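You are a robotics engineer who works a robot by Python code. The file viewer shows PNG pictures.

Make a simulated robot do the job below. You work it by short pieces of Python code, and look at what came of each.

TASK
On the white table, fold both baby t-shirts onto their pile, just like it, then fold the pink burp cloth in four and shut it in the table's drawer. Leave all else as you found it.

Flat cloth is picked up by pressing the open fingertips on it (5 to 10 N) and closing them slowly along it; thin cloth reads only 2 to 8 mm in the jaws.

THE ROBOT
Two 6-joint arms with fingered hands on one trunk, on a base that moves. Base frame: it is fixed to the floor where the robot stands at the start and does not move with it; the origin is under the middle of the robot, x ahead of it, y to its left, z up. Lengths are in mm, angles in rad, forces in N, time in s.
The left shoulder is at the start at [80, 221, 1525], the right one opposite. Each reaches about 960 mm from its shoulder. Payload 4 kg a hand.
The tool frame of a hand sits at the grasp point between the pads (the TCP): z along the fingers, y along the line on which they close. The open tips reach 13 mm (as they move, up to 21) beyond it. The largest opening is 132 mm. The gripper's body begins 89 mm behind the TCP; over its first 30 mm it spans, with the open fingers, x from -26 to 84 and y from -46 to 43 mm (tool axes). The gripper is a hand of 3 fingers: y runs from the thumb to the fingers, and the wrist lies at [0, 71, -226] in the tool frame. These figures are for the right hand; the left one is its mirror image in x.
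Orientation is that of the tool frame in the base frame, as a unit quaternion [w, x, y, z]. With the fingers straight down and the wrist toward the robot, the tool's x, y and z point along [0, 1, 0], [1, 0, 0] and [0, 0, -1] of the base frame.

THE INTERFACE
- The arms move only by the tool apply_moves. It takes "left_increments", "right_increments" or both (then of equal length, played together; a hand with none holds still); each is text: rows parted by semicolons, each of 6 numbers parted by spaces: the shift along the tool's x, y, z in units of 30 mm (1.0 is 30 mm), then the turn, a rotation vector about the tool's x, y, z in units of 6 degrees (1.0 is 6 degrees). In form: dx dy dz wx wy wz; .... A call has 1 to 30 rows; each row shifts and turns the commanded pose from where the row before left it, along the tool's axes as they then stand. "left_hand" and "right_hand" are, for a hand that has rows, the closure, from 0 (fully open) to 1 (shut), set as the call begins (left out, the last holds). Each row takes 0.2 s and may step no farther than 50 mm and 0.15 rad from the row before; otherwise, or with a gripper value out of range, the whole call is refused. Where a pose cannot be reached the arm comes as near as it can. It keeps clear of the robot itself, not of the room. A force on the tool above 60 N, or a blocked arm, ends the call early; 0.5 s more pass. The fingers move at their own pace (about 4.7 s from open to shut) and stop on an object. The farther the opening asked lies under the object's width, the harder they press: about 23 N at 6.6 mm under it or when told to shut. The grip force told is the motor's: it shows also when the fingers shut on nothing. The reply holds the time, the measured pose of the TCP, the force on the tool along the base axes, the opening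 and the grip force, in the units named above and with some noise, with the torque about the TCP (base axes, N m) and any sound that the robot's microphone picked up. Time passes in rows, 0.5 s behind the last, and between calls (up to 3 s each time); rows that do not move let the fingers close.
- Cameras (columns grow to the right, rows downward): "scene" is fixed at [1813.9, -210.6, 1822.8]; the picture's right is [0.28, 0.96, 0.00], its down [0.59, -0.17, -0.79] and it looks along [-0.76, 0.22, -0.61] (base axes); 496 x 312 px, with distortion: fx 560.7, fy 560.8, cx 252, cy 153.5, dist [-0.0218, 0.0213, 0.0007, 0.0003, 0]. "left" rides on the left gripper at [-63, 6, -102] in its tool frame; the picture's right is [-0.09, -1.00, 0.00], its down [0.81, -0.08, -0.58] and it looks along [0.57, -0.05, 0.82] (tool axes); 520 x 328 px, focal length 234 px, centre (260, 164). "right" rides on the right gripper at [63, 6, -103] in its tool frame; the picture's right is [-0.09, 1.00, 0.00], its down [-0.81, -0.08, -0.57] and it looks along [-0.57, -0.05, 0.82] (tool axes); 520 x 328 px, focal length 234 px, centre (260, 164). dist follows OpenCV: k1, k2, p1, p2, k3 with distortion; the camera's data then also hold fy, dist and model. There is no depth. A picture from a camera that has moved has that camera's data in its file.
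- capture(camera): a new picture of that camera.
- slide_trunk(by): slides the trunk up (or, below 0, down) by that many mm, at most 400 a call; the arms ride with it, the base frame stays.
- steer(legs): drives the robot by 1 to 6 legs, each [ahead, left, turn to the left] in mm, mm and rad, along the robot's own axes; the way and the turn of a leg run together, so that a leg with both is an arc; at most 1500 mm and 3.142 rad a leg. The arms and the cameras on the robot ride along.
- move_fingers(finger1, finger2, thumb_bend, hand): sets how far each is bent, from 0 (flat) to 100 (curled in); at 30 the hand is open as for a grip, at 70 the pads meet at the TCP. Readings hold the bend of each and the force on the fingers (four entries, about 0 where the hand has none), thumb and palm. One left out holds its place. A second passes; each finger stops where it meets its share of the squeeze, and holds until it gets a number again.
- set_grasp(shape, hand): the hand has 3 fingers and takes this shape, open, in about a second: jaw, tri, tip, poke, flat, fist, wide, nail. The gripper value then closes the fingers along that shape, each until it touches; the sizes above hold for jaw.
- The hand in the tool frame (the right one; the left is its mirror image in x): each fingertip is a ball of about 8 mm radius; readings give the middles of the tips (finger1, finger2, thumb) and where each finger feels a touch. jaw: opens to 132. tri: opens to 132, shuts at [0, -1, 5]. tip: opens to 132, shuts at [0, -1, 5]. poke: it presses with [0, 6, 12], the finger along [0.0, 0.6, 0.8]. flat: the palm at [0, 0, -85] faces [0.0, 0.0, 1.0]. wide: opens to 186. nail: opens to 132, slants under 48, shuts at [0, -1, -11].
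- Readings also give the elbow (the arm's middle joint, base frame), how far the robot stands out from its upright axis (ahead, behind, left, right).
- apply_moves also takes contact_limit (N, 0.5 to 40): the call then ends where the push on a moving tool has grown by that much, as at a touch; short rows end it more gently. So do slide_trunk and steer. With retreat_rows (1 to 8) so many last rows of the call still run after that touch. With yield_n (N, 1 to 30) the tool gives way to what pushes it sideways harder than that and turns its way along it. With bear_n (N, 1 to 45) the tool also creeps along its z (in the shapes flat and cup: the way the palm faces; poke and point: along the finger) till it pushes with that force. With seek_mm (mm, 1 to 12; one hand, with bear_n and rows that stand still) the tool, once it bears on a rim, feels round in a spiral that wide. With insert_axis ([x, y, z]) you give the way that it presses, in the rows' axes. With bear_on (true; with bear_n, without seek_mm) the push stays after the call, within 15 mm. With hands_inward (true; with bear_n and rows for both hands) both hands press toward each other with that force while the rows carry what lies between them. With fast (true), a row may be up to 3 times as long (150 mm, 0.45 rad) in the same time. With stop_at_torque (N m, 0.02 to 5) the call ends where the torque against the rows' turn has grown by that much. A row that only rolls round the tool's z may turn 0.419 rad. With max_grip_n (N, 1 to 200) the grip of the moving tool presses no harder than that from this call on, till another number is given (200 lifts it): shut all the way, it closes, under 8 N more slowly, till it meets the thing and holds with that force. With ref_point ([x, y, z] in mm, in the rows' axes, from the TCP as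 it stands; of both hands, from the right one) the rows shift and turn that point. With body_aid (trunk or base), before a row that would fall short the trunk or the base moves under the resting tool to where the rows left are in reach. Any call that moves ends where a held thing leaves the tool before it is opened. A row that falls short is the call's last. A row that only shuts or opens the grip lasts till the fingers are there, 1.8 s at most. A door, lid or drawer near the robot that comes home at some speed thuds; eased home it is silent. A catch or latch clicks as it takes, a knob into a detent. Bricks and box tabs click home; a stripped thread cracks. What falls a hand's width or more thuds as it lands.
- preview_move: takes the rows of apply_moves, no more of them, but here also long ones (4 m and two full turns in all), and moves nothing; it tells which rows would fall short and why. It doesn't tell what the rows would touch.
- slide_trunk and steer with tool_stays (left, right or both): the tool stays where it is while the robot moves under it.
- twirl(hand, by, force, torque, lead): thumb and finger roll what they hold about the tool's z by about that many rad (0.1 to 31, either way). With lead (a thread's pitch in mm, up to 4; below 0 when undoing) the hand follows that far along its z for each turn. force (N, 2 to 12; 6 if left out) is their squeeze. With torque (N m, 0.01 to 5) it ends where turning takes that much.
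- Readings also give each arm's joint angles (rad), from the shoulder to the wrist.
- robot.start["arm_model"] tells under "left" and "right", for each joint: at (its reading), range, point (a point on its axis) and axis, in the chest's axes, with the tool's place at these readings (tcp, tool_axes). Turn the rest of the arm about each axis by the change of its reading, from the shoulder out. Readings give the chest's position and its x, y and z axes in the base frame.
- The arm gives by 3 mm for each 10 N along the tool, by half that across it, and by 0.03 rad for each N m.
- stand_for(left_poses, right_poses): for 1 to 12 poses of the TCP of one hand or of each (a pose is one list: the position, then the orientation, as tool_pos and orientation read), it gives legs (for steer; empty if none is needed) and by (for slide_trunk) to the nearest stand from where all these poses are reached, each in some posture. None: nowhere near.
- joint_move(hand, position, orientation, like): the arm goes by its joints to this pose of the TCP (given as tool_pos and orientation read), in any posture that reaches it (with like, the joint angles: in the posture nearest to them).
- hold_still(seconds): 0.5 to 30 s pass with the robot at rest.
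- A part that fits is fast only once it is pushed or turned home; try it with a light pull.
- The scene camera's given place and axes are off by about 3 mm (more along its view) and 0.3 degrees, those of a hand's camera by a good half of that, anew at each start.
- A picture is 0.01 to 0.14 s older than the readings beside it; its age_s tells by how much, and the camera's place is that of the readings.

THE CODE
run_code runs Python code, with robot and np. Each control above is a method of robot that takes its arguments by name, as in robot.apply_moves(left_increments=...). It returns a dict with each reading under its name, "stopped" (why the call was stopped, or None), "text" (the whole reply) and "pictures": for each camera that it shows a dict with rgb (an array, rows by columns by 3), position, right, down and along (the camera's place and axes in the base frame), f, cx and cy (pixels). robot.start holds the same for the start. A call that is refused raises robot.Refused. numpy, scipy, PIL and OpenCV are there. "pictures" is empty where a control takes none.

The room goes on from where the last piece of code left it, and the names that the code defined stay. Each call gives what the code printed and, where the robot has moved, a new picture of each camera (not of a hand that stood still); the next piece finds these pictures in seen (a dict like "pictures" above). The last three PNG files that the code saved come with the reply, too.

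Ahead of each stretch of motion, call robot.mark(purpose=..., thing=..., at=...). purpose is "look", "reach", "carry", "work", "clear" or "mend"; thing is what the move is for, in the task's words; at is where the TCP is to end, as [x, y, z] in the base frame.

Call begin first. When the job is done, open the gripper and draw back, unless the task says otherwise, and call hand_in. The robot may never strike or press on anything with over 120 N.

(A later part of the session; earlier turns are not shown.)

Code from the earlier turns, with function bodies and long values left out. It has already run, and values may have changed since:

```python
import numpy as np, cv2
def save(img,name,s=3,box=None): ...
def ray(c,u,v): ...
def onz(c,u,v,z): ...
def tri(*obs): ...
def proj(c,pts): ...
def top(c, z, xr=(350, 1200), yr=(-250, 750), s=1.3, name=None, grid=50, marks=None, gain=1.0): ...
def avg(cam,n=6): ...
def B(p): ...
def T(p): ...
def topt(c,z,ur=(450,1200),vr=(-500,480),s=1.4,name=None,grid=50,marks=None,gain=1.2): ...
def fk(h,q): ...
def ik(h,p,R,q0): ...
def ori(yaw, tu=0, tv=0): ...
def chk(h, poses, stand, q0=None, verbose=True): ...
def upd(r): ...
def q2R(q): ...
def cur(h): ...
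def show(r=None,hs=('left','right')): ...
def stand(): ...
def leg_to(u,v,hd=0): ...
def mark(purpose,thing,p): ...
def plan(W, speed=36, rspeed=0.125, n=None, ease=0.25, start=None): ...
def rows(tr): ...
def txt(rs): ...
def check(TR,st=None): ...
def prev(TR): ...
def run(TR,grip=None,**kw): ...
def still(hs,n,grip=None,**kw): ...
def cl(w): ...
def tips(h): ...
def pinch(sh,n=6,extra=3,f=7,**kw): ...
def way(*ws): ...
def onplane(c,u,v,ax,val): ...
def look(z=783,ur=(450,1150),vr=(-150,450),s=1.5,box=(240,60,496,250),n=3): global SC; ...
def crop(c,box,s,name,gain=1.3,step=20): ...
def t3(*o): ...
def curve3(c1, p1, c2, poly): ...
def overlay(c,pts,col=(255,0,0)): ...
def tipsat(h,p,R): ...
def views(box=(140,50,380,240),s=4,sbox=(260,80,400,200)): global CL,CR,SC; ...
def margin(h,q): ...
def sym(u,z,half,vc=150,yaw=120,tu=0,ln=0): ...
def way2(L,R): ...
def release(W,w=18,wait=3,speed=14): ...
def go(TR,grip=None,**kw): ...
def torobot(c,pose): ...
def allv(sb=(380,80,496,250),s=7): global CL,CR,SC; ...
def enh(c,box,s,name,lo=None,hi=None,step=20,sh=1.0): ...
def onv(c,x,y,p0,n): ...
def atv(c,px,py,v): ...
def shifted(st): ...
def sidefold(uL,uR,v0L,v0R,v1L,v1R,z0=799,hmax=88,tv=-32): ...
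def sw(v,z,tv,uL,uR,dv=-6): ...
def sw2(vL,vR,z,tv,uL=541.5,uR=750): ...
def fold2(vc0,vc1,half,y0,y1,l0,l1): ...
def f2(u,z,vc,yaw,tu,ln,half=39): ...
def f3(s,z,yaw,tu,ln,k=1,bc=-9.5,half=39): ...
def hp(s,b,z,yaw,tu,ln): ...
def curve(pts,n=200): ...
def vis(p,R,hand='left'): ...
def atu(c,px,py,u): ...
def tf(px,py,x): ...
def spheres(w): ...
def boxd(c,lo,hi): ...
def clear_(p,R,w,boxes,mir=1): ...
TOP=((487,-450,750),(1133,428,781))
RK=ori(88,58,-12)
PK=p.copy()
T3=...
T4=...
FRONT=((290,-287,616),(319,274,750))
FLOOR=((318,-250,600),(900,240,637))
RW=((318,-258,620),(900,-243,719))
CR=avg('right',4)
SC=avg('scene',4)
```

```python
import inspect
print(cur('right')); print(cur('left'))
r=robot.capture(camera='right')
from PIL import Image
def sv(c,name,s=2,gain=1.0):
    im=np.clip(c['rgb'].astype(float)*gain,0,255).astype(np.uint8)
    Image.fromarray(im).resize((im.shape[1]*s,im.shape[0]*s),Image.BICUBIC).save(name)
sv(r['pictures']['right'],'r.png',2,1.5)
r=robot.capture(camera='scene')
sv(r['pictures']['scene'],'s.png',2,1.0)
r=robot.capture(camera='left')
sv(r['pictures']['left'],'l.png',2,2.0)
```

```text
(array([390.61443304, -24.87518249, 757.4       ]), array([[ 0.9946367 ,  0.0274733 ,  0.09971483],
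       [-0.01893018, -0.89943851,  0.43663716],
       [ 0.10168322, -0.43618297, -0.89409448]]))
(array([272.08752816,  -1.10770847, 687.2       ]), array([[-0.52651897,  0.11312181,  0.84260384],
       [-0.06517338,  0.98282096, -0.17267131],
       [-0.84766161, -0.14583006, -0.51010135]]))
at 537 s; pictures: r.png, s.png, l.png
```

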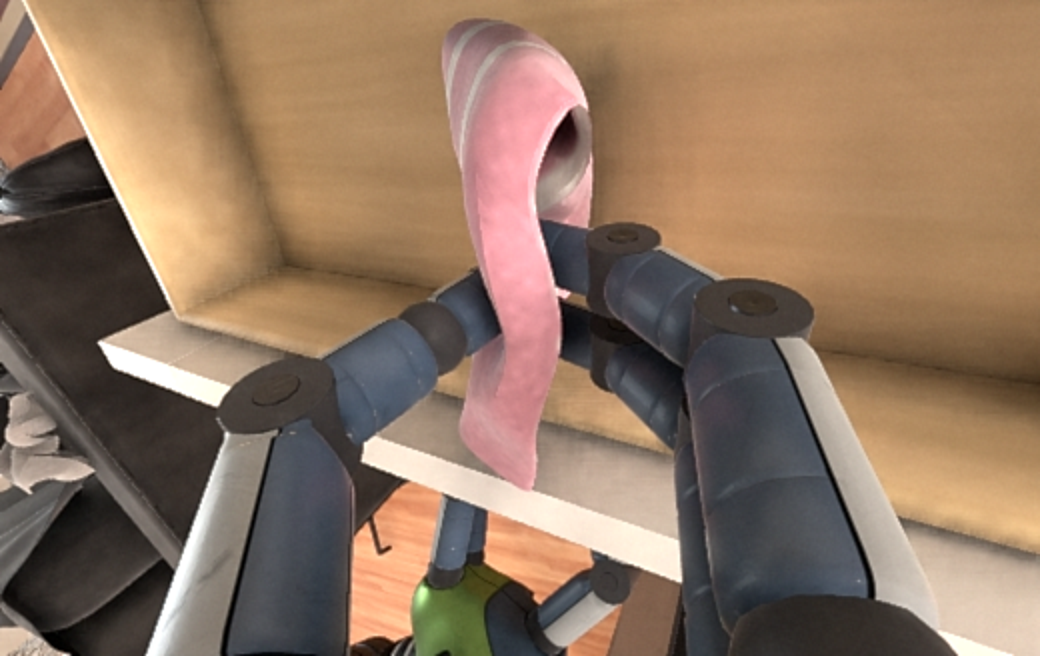

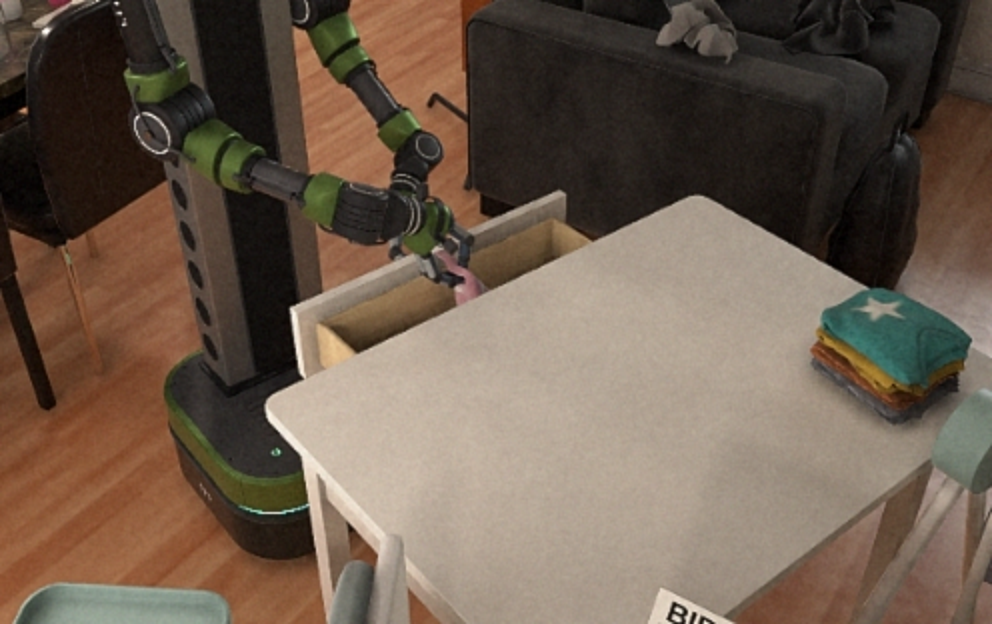

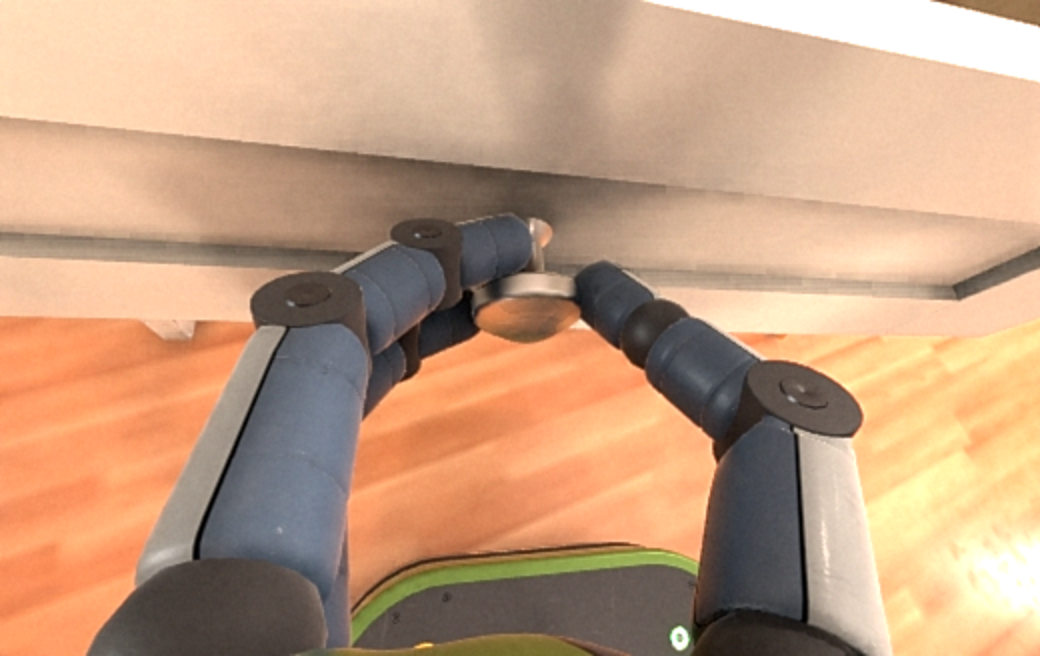

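```python
mark('carry','pink burp cloth',[392,-96,664])
TR=plan({'right':[([392,-45,718],ori(-90,6,27)),([392,-76,683],ori(-90,6,27)),([392,-96,664],ori(-90,6,26))]},speed=13)
r=go(TR)
print(r['text'][:900] if isinstance(r,dict) else r)
c=avg('right',4)
sv(c,'r.png',2,1.5)
```

```text
right n 12 maxerr 0.0 at 0 qmin [-0.45  0.03  1.1   1.15 -1.12  1.19] qmax [-0.27  0.06  1.43  1.29 -1.06  1.58] dq 0.05 step 12 0.01
t 540.0 stopped: None []
right [391.5 -95.4 663.1] yaw -88 z [ 0.1   0.45 -0.89] F [ 0.  -1.7  1.7] w 7.3 g 12.3 ff [0.0, 0.1, 0.1, 0.1, 0.0, 0.1] q [-0.25  0.07  1.09  1.3  -1.14  1.18]
t: 540.0
left_tool_pos: [251.8, 103.1, 687.2]
left_orientation: [0.495, -0.156, 0.855, 0.005]
left_wrist_force: [6.1, 0.2, 0.1]
left_moment: [-0.38, 0.27, -0.61]
left_width: 20.6
left_gripper_force: 23.0
left_shape: jaw
left_bend: [71.0, 65.0, 61.0]
left_finger forces: [10.8, 10.3, 0.0, 0.1, 23.4, 0.0]
left_fingertips: [[-12.2, 5.9, 4.3], [12.0, 17.0, 5.3], [0.0, -21.6, 2.3]]
left_touch: [[-7.6, 5.0, 10.8], [8.4, 11.8, 3.3], [1.1, -16.9, 3.6]]
left_joint angles: [0.218, -0.564, 0.0, 1.449, 1.592, -1.058, -0.148]
left_elbow: [-156.0, -5.0, 1038.0]
right_tool_pos: [398.2, 61.7, 663.1]
right_orientation: [-0.235, 0.953, 0.192, 0.006]
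right_wrist_force: [0.7, -1.6, 1.7]
right_moment: [0.04, 0.06, 0.08]
right_width: 7.3
right_gripper_force: 12.3
right_shape: jaw
right_bend: [71.0, 70.0, 68.0]
right_finger forces: [0.0, 0.1, 0.1, 0.1, 0.0, 0.1]
right_fingertips: [[11.5, 7.1, 3.0], [-12.3, 8.3,
at 540 s; pictures: scene, right, r.png
```

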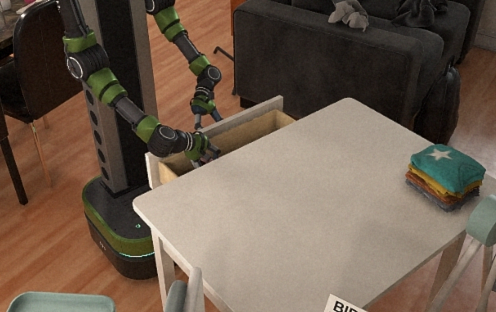

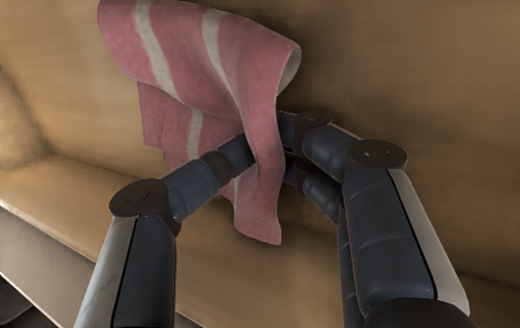

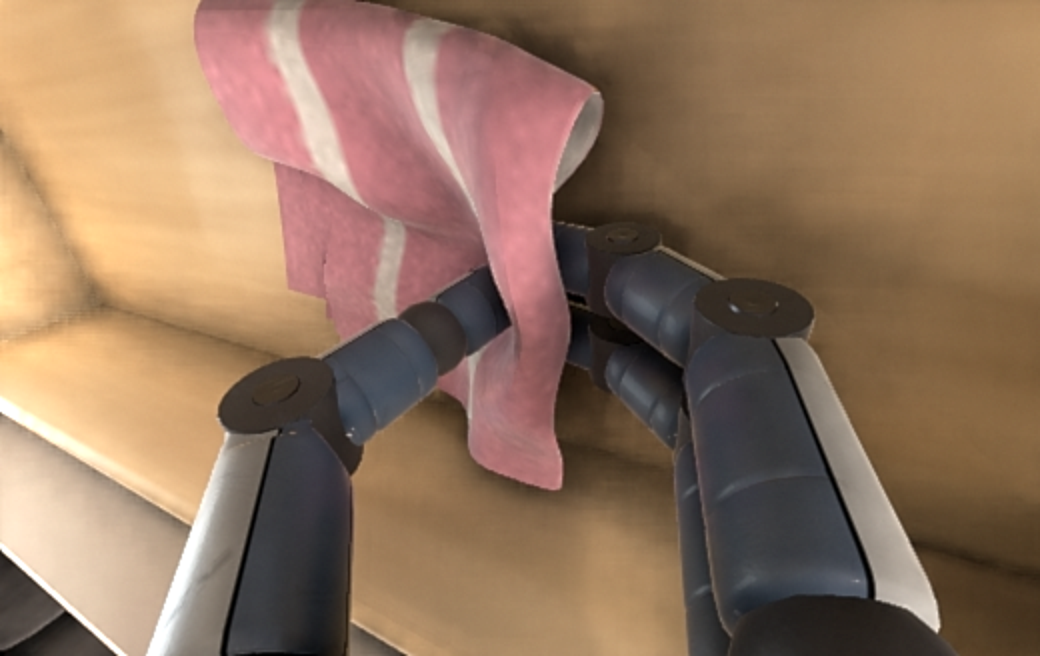

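```python
c=avg('right',6)
topt(c,640,(300,520),(-200,120),3,'t.png',gain=1.5)
print(tips('right'))
for px,py in [(200,20),(275,160),(290,290),(330,315),(600,95),(560,488),(470,460),(440,20)]:
    print(px,py,[np.round(T(onz(c,px/2,py/2,z))) for z in (640,660,680)])
print(T(c['position']))
```

```text
[array([ 403.43845982, -100.61611864,  658.43759264]), array([ 379.93933651, -100.61168282,  654.23864229]), array([391.51495893, -89.12058113, 665.11612122])]
200 20 [array([463.,  31., 640.]), array([460.,   0., 660.]), array([456., -30., 680.])]
275 160 [array([419.,  15., 640.]), array([423., -13., 660.]), array([427., -40., 680.])]
290 290 [array([364.,  31., 640.]), array([378.,   1., 660.]), array([391., -30., 680.])]
330 315 [array([356.,  10., 640.]), array([371., -17., 660.]), array([386., -44., 680.])]
600 95 [array([ 436., -108.,  640.]), array([ 437., -115.,  660.]), array([ 438., -121.,  680.])]
560 488 [array([298., -95., 640.]), array([ 323., -104.,  660.]), array([ 348., -112.,  680.])]
470 460 [array([297., -53., 640.]), array([322., -69., 660.]), array([346., -85., 680.])]
440 20 [array([454., -65., 640.]), array([453., -79., 660.]), array([451., -93., 680.])]
[ 443.47841343 -147.32639553  757.8       ]
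at 540 s; pictures: t.png
```

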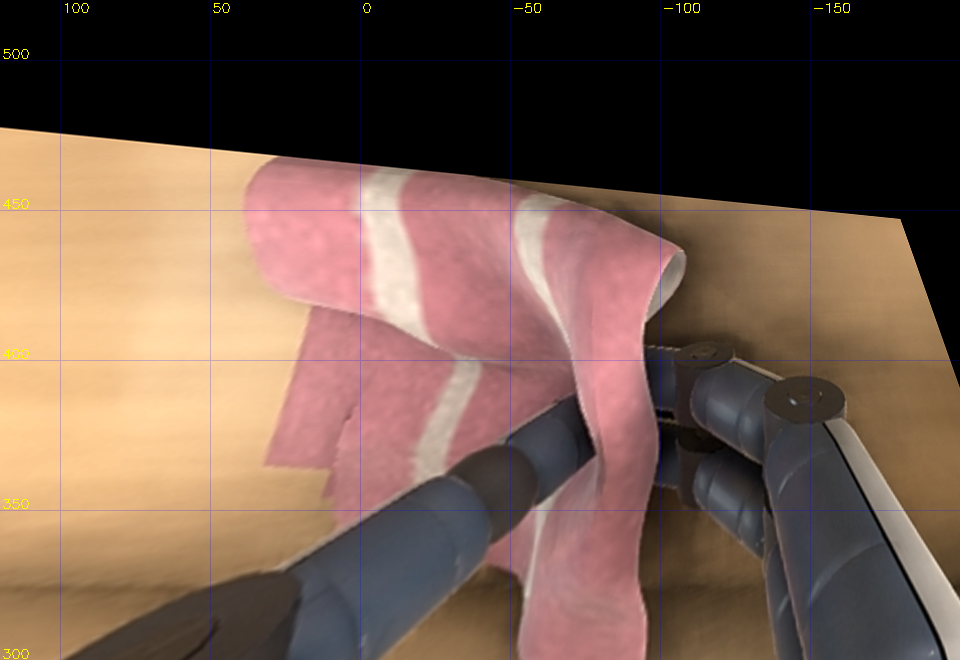

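```python
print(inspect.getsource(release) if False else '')
for p,R in [([392,-96,664],ori(-90,6,26)),([392,-118,667],ori(-90,6,26)),([392,-138,682],ori(-90,6,24)),([392,-150,720],ori(-90,6,22)),([392,-150,770],ori(-90,6,20))]:
    print(p,[np.round(clear_(np.array(p,float),R,26,[b],-1),1) for b in (TOP,FRONT,FLOOR,RW)])
TR=plan({'right':[([392,-118,667],ori(-90,6,26)),([392,-138,682],ori(-90,6,24)),([392,-150,720],ori(-90,6,22)),([392,-150,770],ori(-90,6,20))]},speed=14)
check(TR)
import dis
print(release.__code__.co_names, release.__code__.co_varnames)
```

```text
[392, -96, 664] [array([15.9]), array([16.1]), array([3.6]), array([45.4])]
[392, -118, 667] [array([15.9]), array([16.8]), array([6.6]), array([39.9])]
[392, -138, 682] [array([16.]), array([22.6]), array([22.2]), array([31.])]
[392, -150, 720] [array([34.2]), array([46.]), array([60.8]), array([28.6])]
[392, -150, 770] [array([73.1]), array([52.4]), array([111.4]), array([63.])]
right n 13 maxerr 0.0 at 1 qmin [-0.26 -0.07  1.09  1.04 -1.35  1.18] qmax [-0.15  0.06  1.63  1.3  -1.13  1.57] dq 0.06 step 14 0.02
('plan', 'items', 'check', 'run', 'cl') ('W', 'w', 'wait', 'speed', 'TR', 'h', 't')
at 540 s; pictures: none, as the robot has not moved
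```

```python
mark('clear','pink burp cloth',[392,-150,770])
r=release({'right':[([392,-118,667],ori(-90,6,26)),([392,-138,682],ori(-90,6,24)),([392,-150,720],ori(-90,6,22)),([392,-150,770],ori(-90,6,20))]},w=24,wait=3,speed=14)
c=avg('right',6)
sv(c,'r.png',2,1.5)
topt(c,642,(300,520),(-200,120),3,'t.png',gain=1.5)
```

```text
right n 16 maxerr 0.0 at 4 qmin [-0.26 -0.07  1.09  1.04 -1.35  1.18] qmax [-0.15  0.06  1.63  1.3  -1.13  1.57] dq 0.06 step 14 0.02
t 544.3 stopped: None []
right [ 391.9 -149.6  770. ] yaw -89 z [ 0.1   0.34 -0.94] F [-0.1 -1.6  0.9] w 23.4 g 0.1 ff [0.0, 0.0, 0.0, 0.0, 0.0, 0.1] q [-0.16 -0.06  1.63  1.03 -1.36  1.57]
at 544 s; pictures: scene, right, r.png, t.png
```

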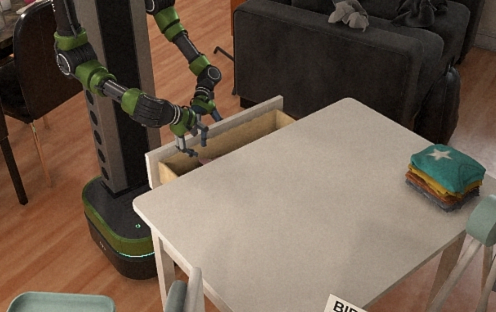

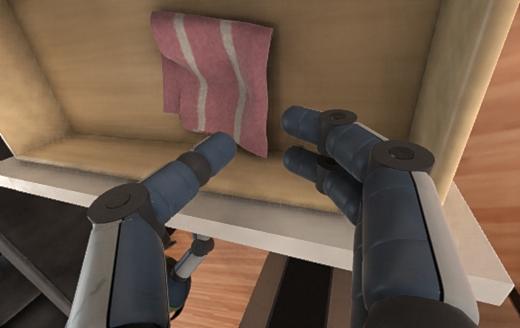

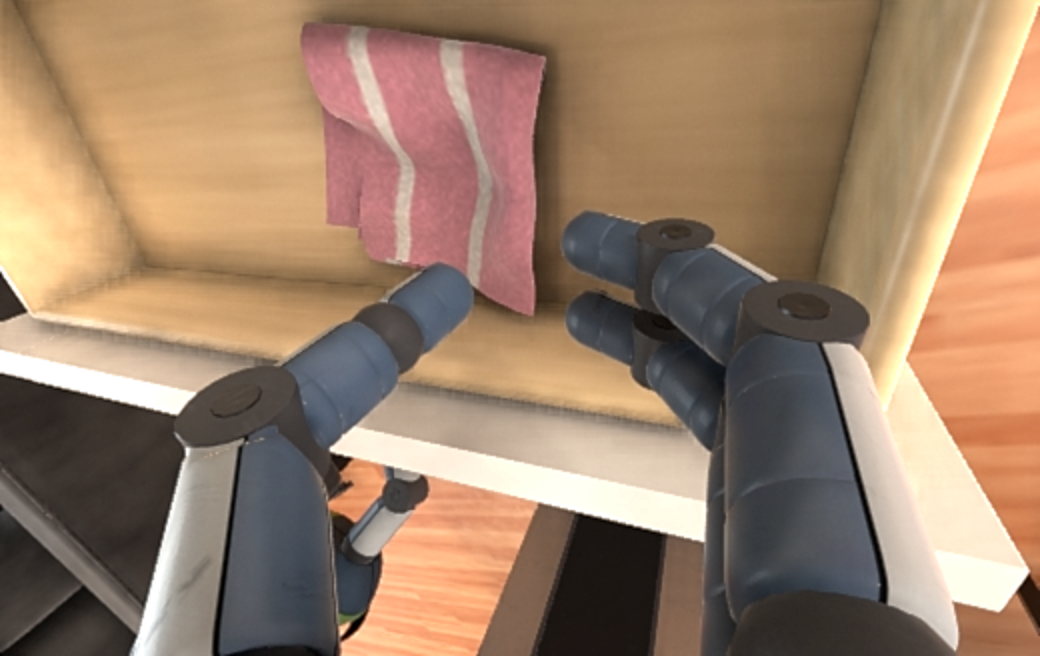

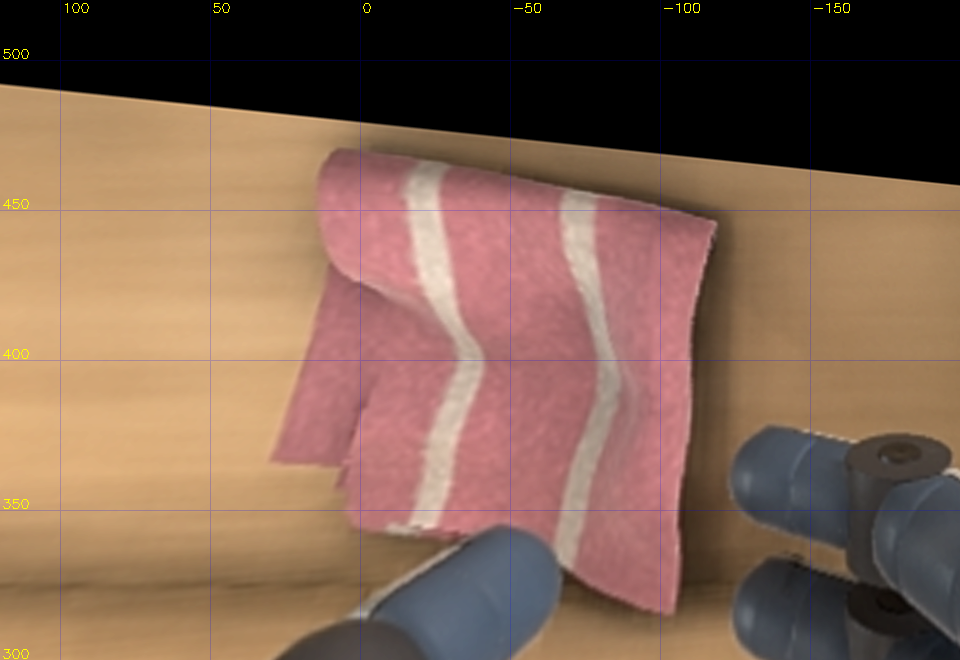

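```python
cA=avg('right',8)
cs=avg('scene',8)
crop(cs,(170,135,240,185),14,'s.png',gain=1.6,step=10)
crop(cA,(130,0,300,170),6,'r.png',gain=1.6,step=10)
print(T(cA['position']))
```

```text
[ 443.45335677 -190.50346551  870.2       ]
at 544 s; pictures: s.png, r.png
```

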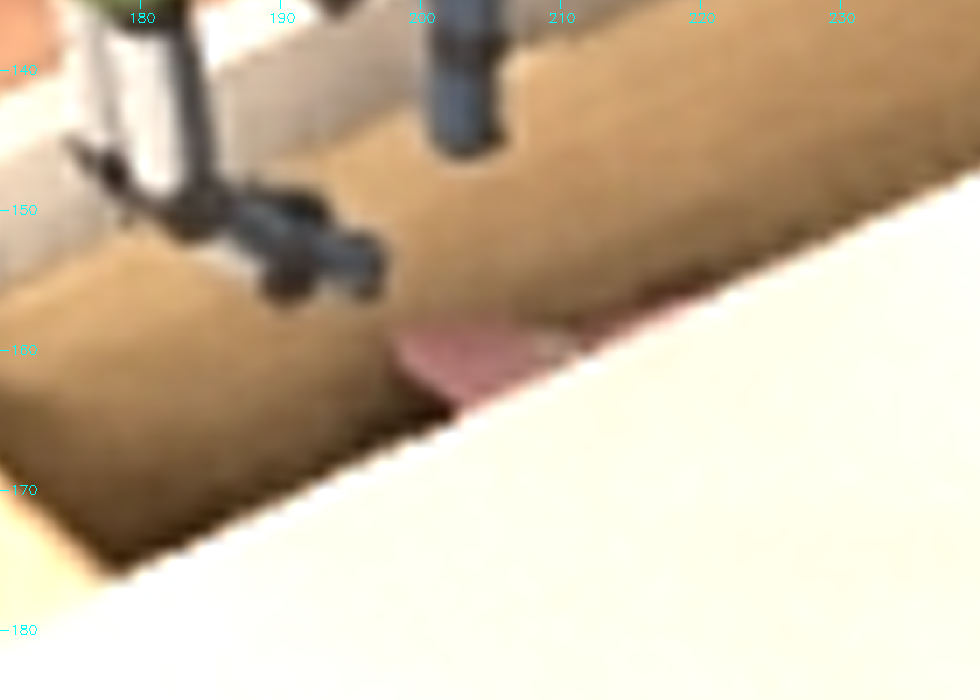

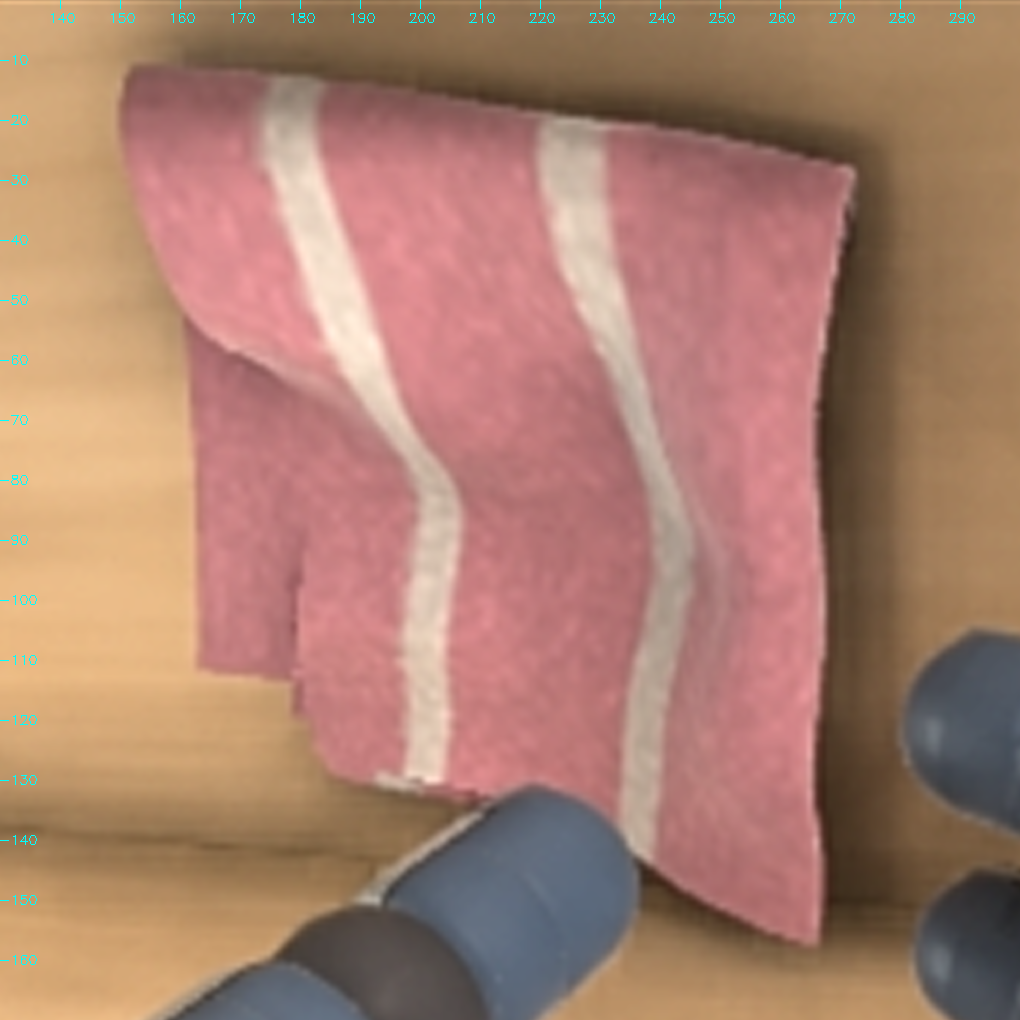

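```python
print(t3((cs,197.7,158.3),(cA,266.5,157.5)))
for nm,(px,py) in dict(botcorner=(163,111),c2=(179,119),c3=(184,128),farleft=(151,12),farright=(272,28),nr=(266.5,157.5),bend=(162,54)).items():
    print(nm,[np.round(T(onz(cA,px,py,z))) for z in (638,650,665,680)])
import os
print(sorted([(round(os.path.getmtime(f)),f) for f in os.listdir('.') if f.endswith('.png')])[-30:])
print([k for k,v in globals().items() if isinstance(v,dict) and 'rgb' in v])
```

```text
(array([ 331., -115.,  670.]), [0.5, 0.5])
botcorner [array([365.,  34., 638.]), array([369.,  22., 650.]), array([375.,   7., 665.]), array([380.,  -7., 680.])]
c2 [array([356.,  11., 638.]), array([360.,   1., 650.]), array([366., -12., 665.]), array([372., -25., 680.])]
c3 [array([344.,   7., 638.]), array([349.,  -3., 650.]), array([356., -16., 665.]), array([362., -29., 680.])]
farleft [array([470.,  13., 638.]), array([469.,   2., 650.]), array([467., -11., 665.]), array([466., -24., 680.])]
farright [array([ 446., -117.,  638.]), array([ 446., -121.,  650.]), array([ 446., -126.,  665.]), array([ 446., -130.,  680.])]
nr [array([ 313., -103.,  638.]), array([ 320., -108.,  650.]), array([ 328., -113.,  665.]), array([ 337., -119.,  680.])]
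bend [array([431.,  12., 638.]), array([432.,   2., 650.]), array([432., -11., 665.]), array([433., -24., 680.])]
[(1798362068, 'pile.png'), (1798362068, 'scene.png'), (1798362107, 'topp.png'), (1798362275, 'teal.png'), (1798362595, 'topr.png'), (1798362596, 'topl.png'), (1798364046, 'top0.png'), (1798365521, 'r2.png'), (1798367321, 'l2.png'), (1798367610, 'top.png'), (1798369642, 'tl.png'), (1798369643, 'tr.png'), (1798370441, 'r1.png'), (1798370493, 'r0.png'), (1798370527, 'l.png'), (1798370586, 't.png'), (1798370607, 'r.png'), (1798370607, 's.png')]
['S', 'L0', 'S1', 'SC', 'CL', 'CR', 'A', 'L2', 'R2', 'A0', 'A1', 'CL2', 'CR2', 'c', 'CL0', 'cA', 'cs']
at 544 s; pictures: none, as the robot has not moved
```

View /tmp/tr.png

```text
The path /tmp/tr.png does not exist. Please provide a valid path.
```

```python
print(os.getcwd())
ims=[Image.open(f).convert('RGB') for f in ('tl.png','tr.png','r1.png')]
for f,i in zip(('a.png','b.png','c.png'),ims): i.save(f)
```

```text
/workdir/runs/start0
at 544 s; pictures: a.png, b.png, c.png
```

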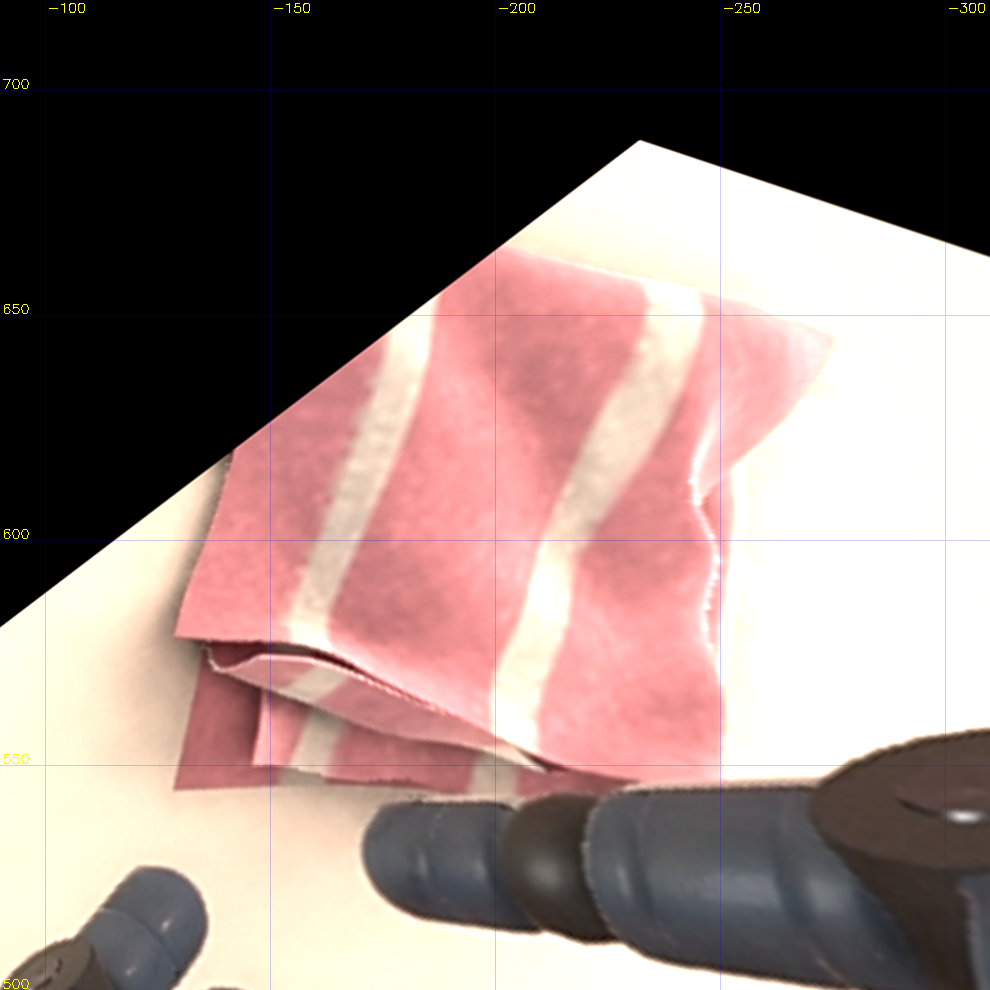

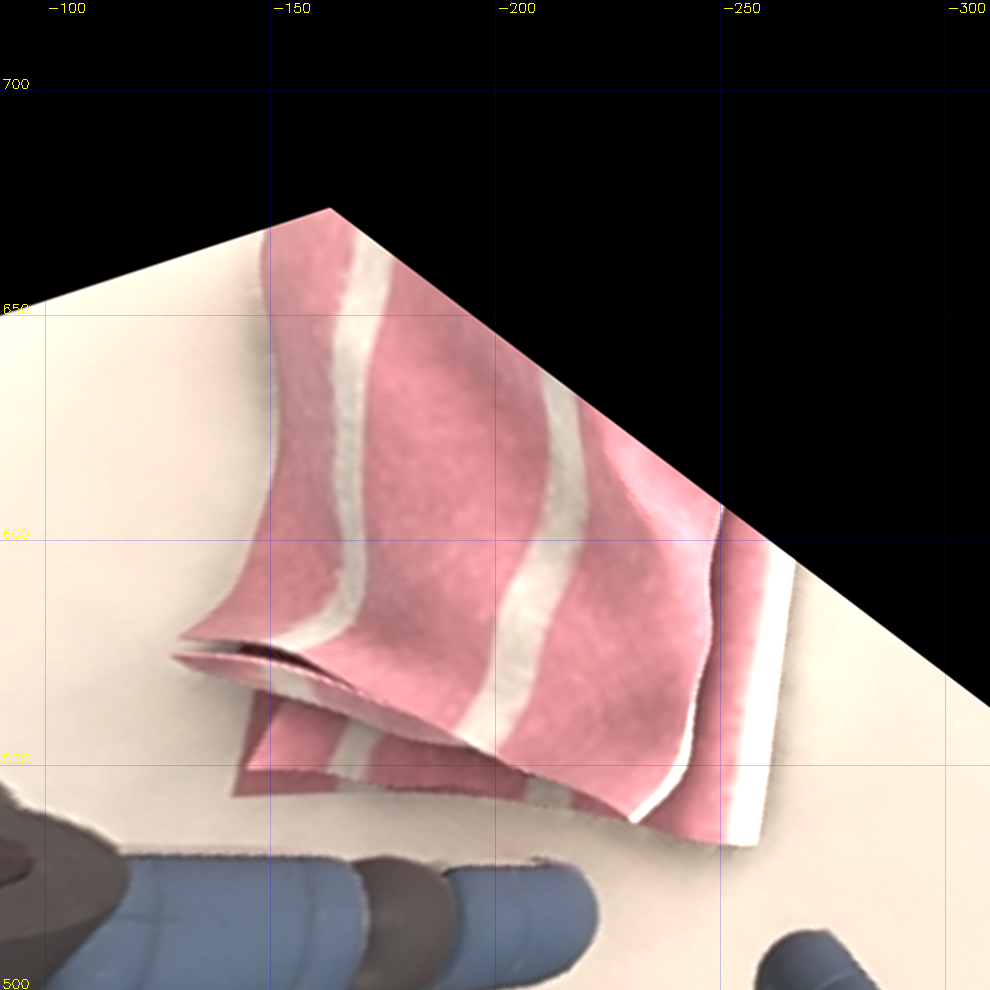

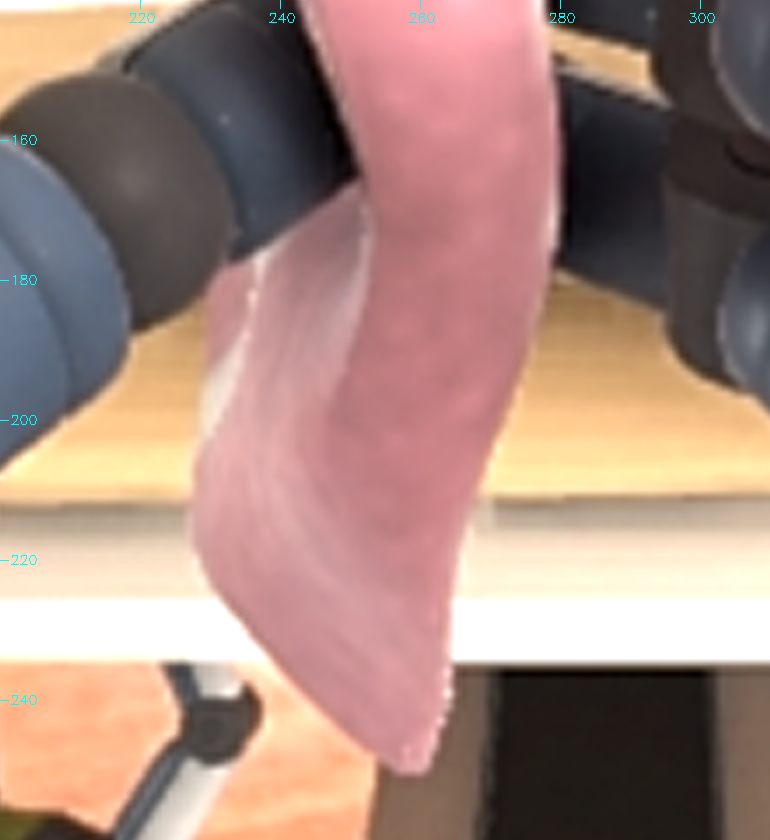

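```python
W={'right':[([392,-100,790],ori(-90,6,16)),([392,-25,796],ori(-90,6,10))]}
for p,R in W['right']:
    print(p,[np.round(clear_(np.array(p,float),R,80,[b],-1),1) for b in (TOP,FRONT)])
TR=plan(W,speed=22)
check(TR)
mark('look','pink burp cloth',[392,-25,796])
r=go(TR,{'right':cl(80)})
cB=avg('right',8)
sv(cB,'r.png',2,1.5)
topt(cB,645,(300,520),(-200,120),3,'t.png',gain=1.5)
```

```text
[392, -100, 790] [array([72.9]), array([57.2])]
[392, -25, 796] [array([73.7]), array([61.1])]
right n 8 maxerr 0.0 at 2 qmin [-0.56 -0.07  1.6   0.72 -1.35  1.57] qmax [-0.17  0.07  1.68  1.03 -1.16  1.98] dq 0.07 step 20 0.03
right n 8 maxerr 0.0 at 2 qmin [-0.56 -0.07  1.6   0.72 -1.35  1.57] qmax [-0.17  0.07  1.68  1.03 -1.16  1.98] dq 0.07 step 20 0.03
t 546.4 stopped: None []
right [392.9 -24.9 796.5] yaw -90 z [ 0.11  0.17 -0.98] F [-0.2 -1.3  0.5] w 80.8 g 0.0 ff [0.0, 0.0, 0.0, 0.1, 0.1, 0.1] q [-0.55  0.08  1.61  0.72 -1.17  1.97]
at 546 s; pictures: scene, right, r.png, t.png
```

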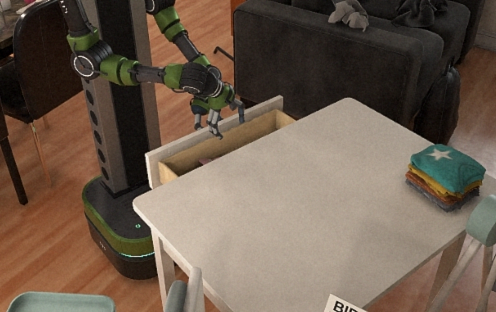

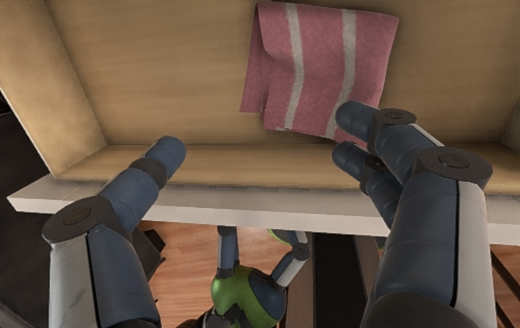

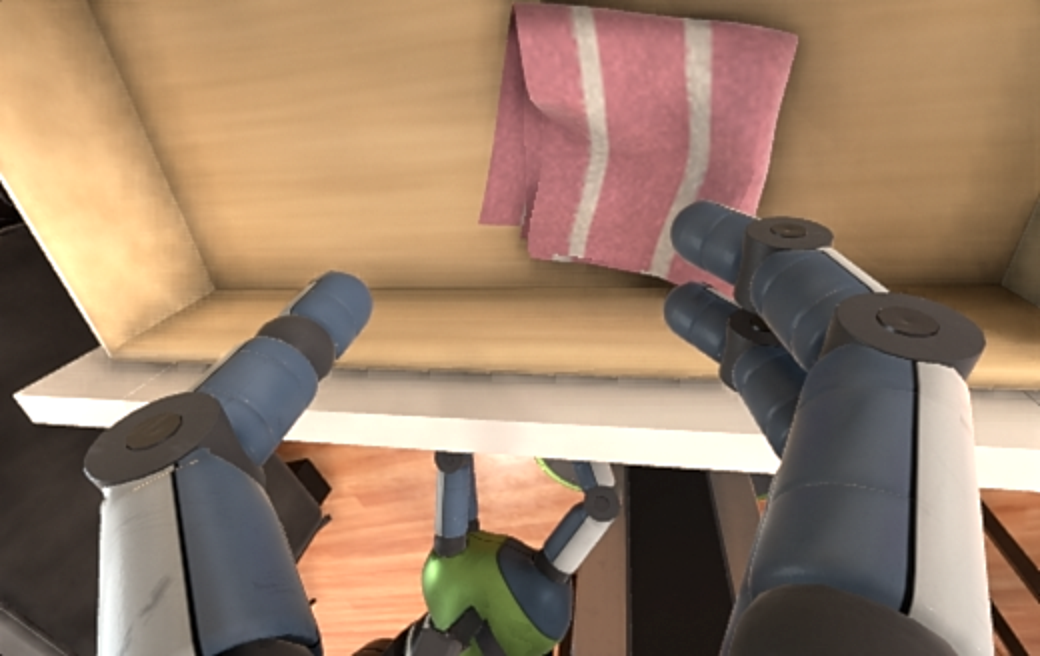

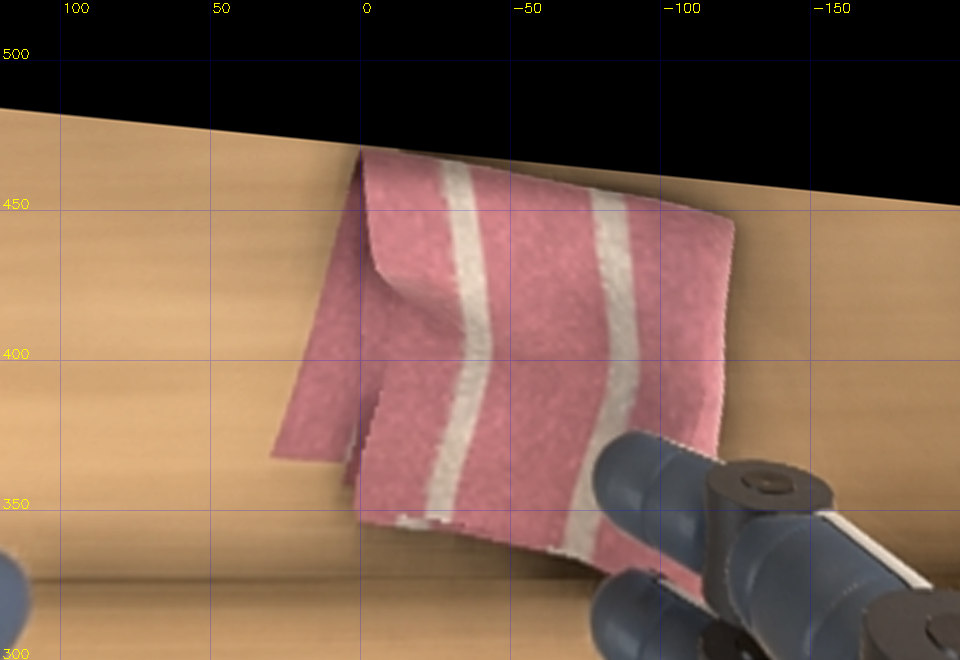

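```python
crop(cB,(230,0,410,160),6,'r.png',gain=1.6,step=10)
crop(cB,(235,90,305,140),14,'r2.png',gain=1.8,step=5)
crop(cA,(155,90,225,140),14,'r1.png',gain=1.8,step=5)
```

```text
at 546 s; pictures: r.png, r2.png, r1.png
```

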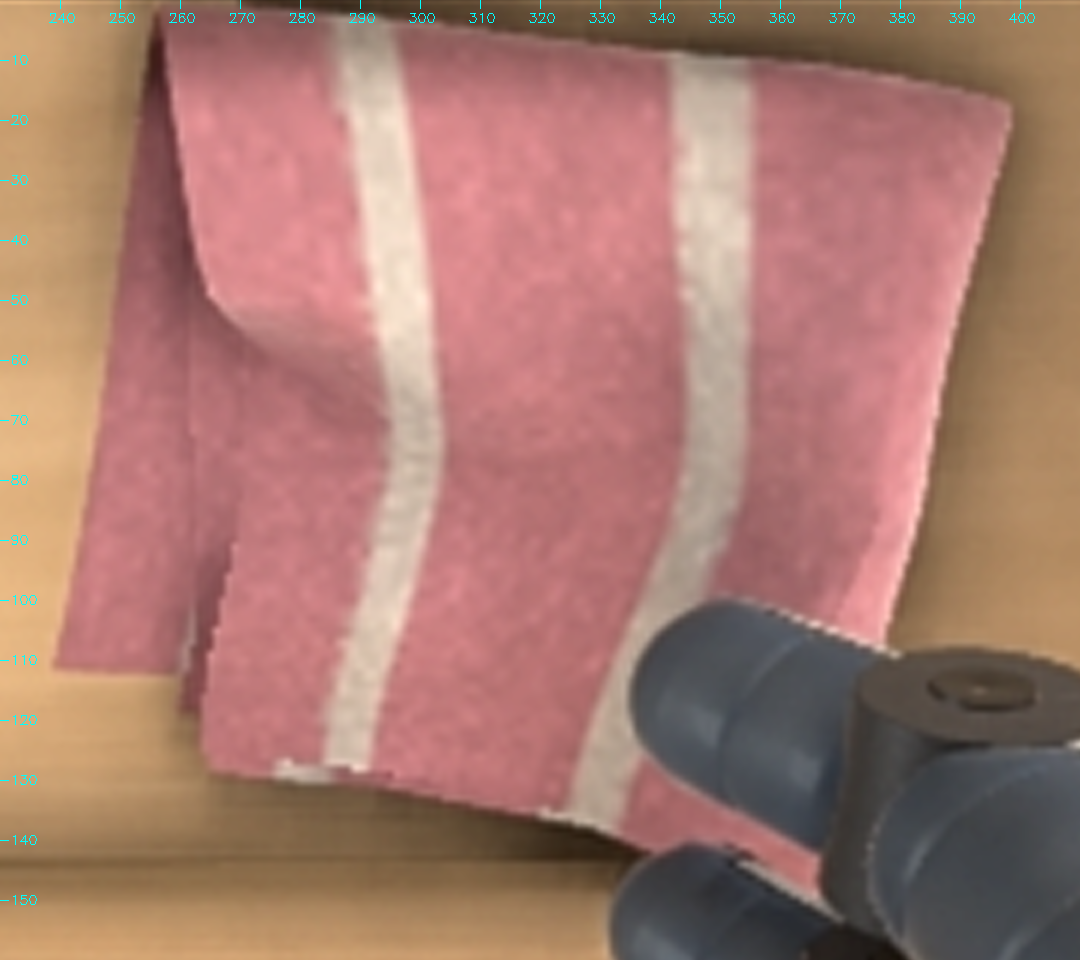

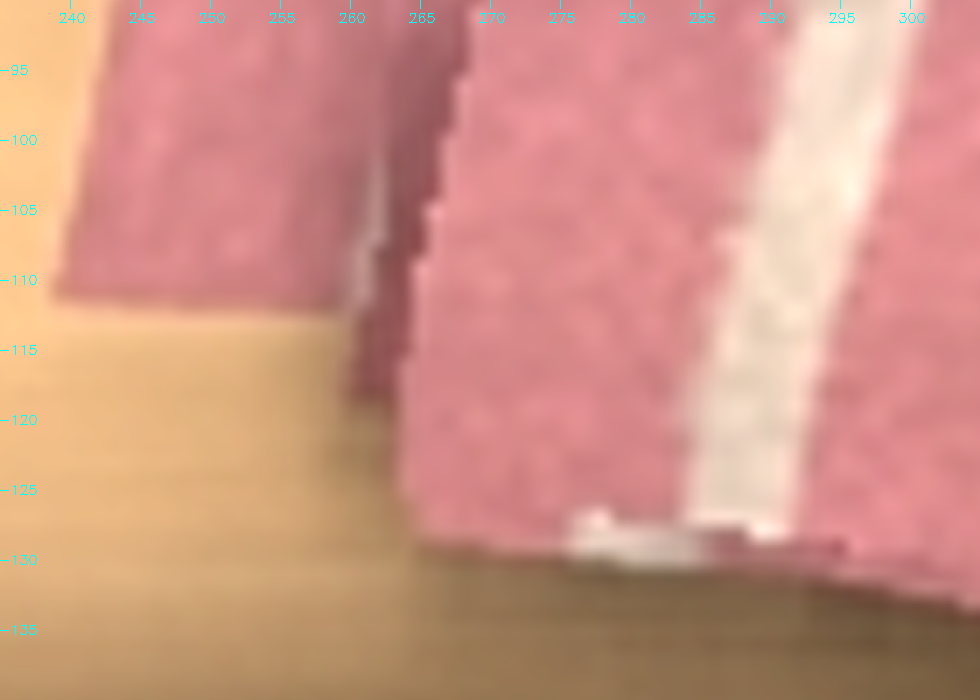

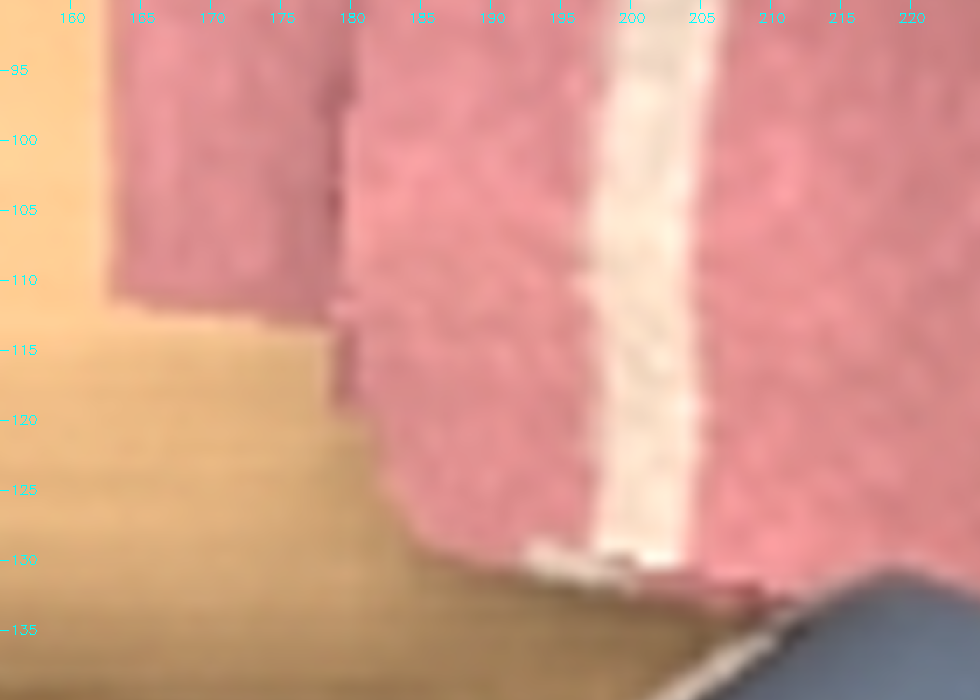

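```python
pts=dict(bottom=((162.7,111.3),(238.7,111.3)),l2=((178.7,118.7),(260,118.7)),l3=((184.7,128.7),(264.7,128.5)),top=((182.2,124.5),(263.6,124.5)),
 farleft=((151.5,11.5),(257,1.5)),farright=((272,28),(398.5,17.5)),bend=((160.5,52),(265,49)),s1near=((200.7,129.8),(287.5,127.4)),
 s1mid=((203,84),(298.5,80)),s1far=((179.5,13),(290,3.5)),s1f2=((181,35),(295,30)),s2far=((225.5,20),(348.5,10)),s2f2=((227,40),(349,33)),s2mid=((242,92),(346,89)))
for k,(a,b) in pts.items():
    print(k,t3((cA,)+a,(cB,)+b))
```

```text
bottom (array([366.,  31., 641.]), [0.3, 0.3])
l2 (array([359.,   6., 645.]), [0.2, 0.2])
l3 (array([346.,   1., 644.]), [0.2, 0.2])
top (array([352.,   2., 646.]), [0.1, 0.1])
farleft (array([469.,  -3., 655.]), [0.2, 0.2])
farright (array([ 446., -122.,  653.]), [0.1, 0.1])
bend (array([433.,  -9., 663.]), [1.4, 1.4])
s1near (array([348., -26., 649.]), [0.5, 0.5])
s1mid (array([399., -38., 645.]), [0.3, 0.3])
s1far (array([465., -32., 651.]), [0.1, 0.1])
s1f2 (array([446., -36., 662.]), [1.3, 1.3])
s2far (array([455., -81., 656.]), [0.1, 0.1])
s2f2 (array([439., -82., 661.]), [0.8, 0.8])
s2mid (array([390., -86., 649.]), [1.8, 1.8])
at 546 s; pictures: none, as the robot has not moved
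```

```python
WR={'right':[([388,-130,850],ori(-88,6,10)),([370,-320,970],ori(-80,8,6))]}
TRr=plan(WR,speed=36)
check(TRr); prev(TRr)
print(PK, np.round(RK,3))
pl,Rl=cur('left')
TRl=plan({'left':[(np.array([PK[0]-22,PK[1],PK[2]]),RK)]},speed=20)
check(TRl); prev(TRl)
```

```text
right n 12 maxerr 27.2 at 12 qmin [-0.56 -0.07  1.6   0.72 -2.01  1.73] qmax [ 0.16  0.08  2.28  0.93 -1.16  1.98] dq 0.11 step 35 0.03
right hand would fall short: row 10, 11, 12 (row 10: joint 5 at its end (1 is at the shoulder); short by 12.0 mm and 0.017 rad; the last pose is in reach with the trunk moved by 100.0 mm; with body_aid the robot looks for a place from which the rows are in reach)
right fingertips at the last pose, as now bent (base frame): [[500.0, -187.0, 961.0], [480.0, -200.0, 958.0], [438.0, -113.0, 969.0]]
[503.50287305  -0.84665548 687.        ] [[-0.528  0.115  0.841]
 [-0.063  0.983 -0.174]
 [-0.847 -0.145 -0.512]]
left n 13 maxerr 0.0 at 9 qmin [ 0.07 -0.57  1.13  1.56 -1.1  -0.15] qmax [ 0.27 -0.09  1.45  1.59 -0.93  0.03] dq 0.05 step 20 0.00
every row is in reach
left fingertips at the last pose, as now bent (base frame): [[452.0, 193.0, 695.0], [438.0, 198.0, 672.0], [453.0, 163.0, 689.0]]
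at 546 s; pictures: scene
```

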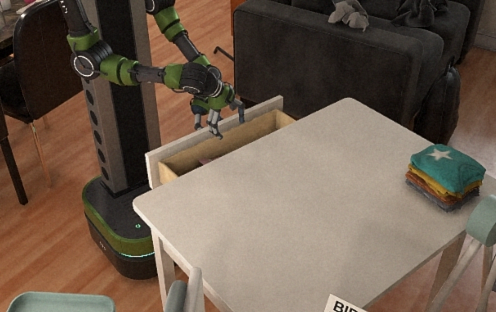

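```python
for pf,Rf in [([400,-320,930],ori(-75,25,8)),([400,-330,930],ori(-60,28,8)),([390,-330,920],ori(-80,22,10)),([410,-340,950],ori(-50,32,5))]:
    WR={'right':[([392,-130,845],ori(-86,10,10)),(pf,Rf)]}
    TRr=plan(WR,speed=36); check(TRr)
```

```text
right n 12 maxerr 0.0 at 8 qmin [-0.56 -0.14  1.6   0.72 -1.91  1.32] qmax [ 0.21  0.08  2.2   0.9  -1.16  1.98] dq 0.09 step 33 0.05
right n 12 maxerr 5.0 at 12 qmin [-0.56 -0.13  1.6   0.72 -2.01  1.05] qmax [ 0.22  0.08  2.2   0.83 -1.16  1.98] dq 0.12 step 34 0.09
right n 12 maxerr 0.0 at 9 qmin [-0.56 -0.15  1.6   0.72 -1.91  1.37] qmax [ 0.28  0.08  2.17  0.96 -1.16  1.98] dq 0.10 step 34 0.04
right n 13 maxerr 16.8 at 13 qmin [-0.56 -0.13  1.6   0.68 -2.01  0.88] qmax [ 0.18  0.08  2.26  0.78 -1.16  1.98] dq 0.14 step 33 0.11
at 546 s; pictures: none, as the robot has not moved
```

```python
WR={'right':[([392,-130,845],ori(-87,10,10)),([390,-330,920],ori(-82,22,10))]}
TRr=plan(WR,speed=36)
mark('clear','pink burp cloth',[390,-330,920])
r=go(TRr,{'right':0.0})
cs=avg('scene',4); sv(cs,'s.png',2,1.1)
```

```text
right n 12 maxerr 0.0 at 9 qmin [-0.56 -0.16  1.6   0.72 -1.89  1.39] qmax [ 0.28  0.08  2.18  0.96 -1.16  1.98] dq 0.10 step 34 0.04
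t 549.3 stopped: None []
right [ 389.1 -330.4  919.6] yaw -81 z [ 0.37  0.17 -0.91] F [-0.2  0.1  0.8] w 131.2 g 0.1 ff [0.1, 0.1, 0.0, 0.1, 0.0, 0.1] q [ 0.29 -0.13  2.17  0.97 -1.9   1.39]
at 549 s; pictures: scene, right, s.png
```

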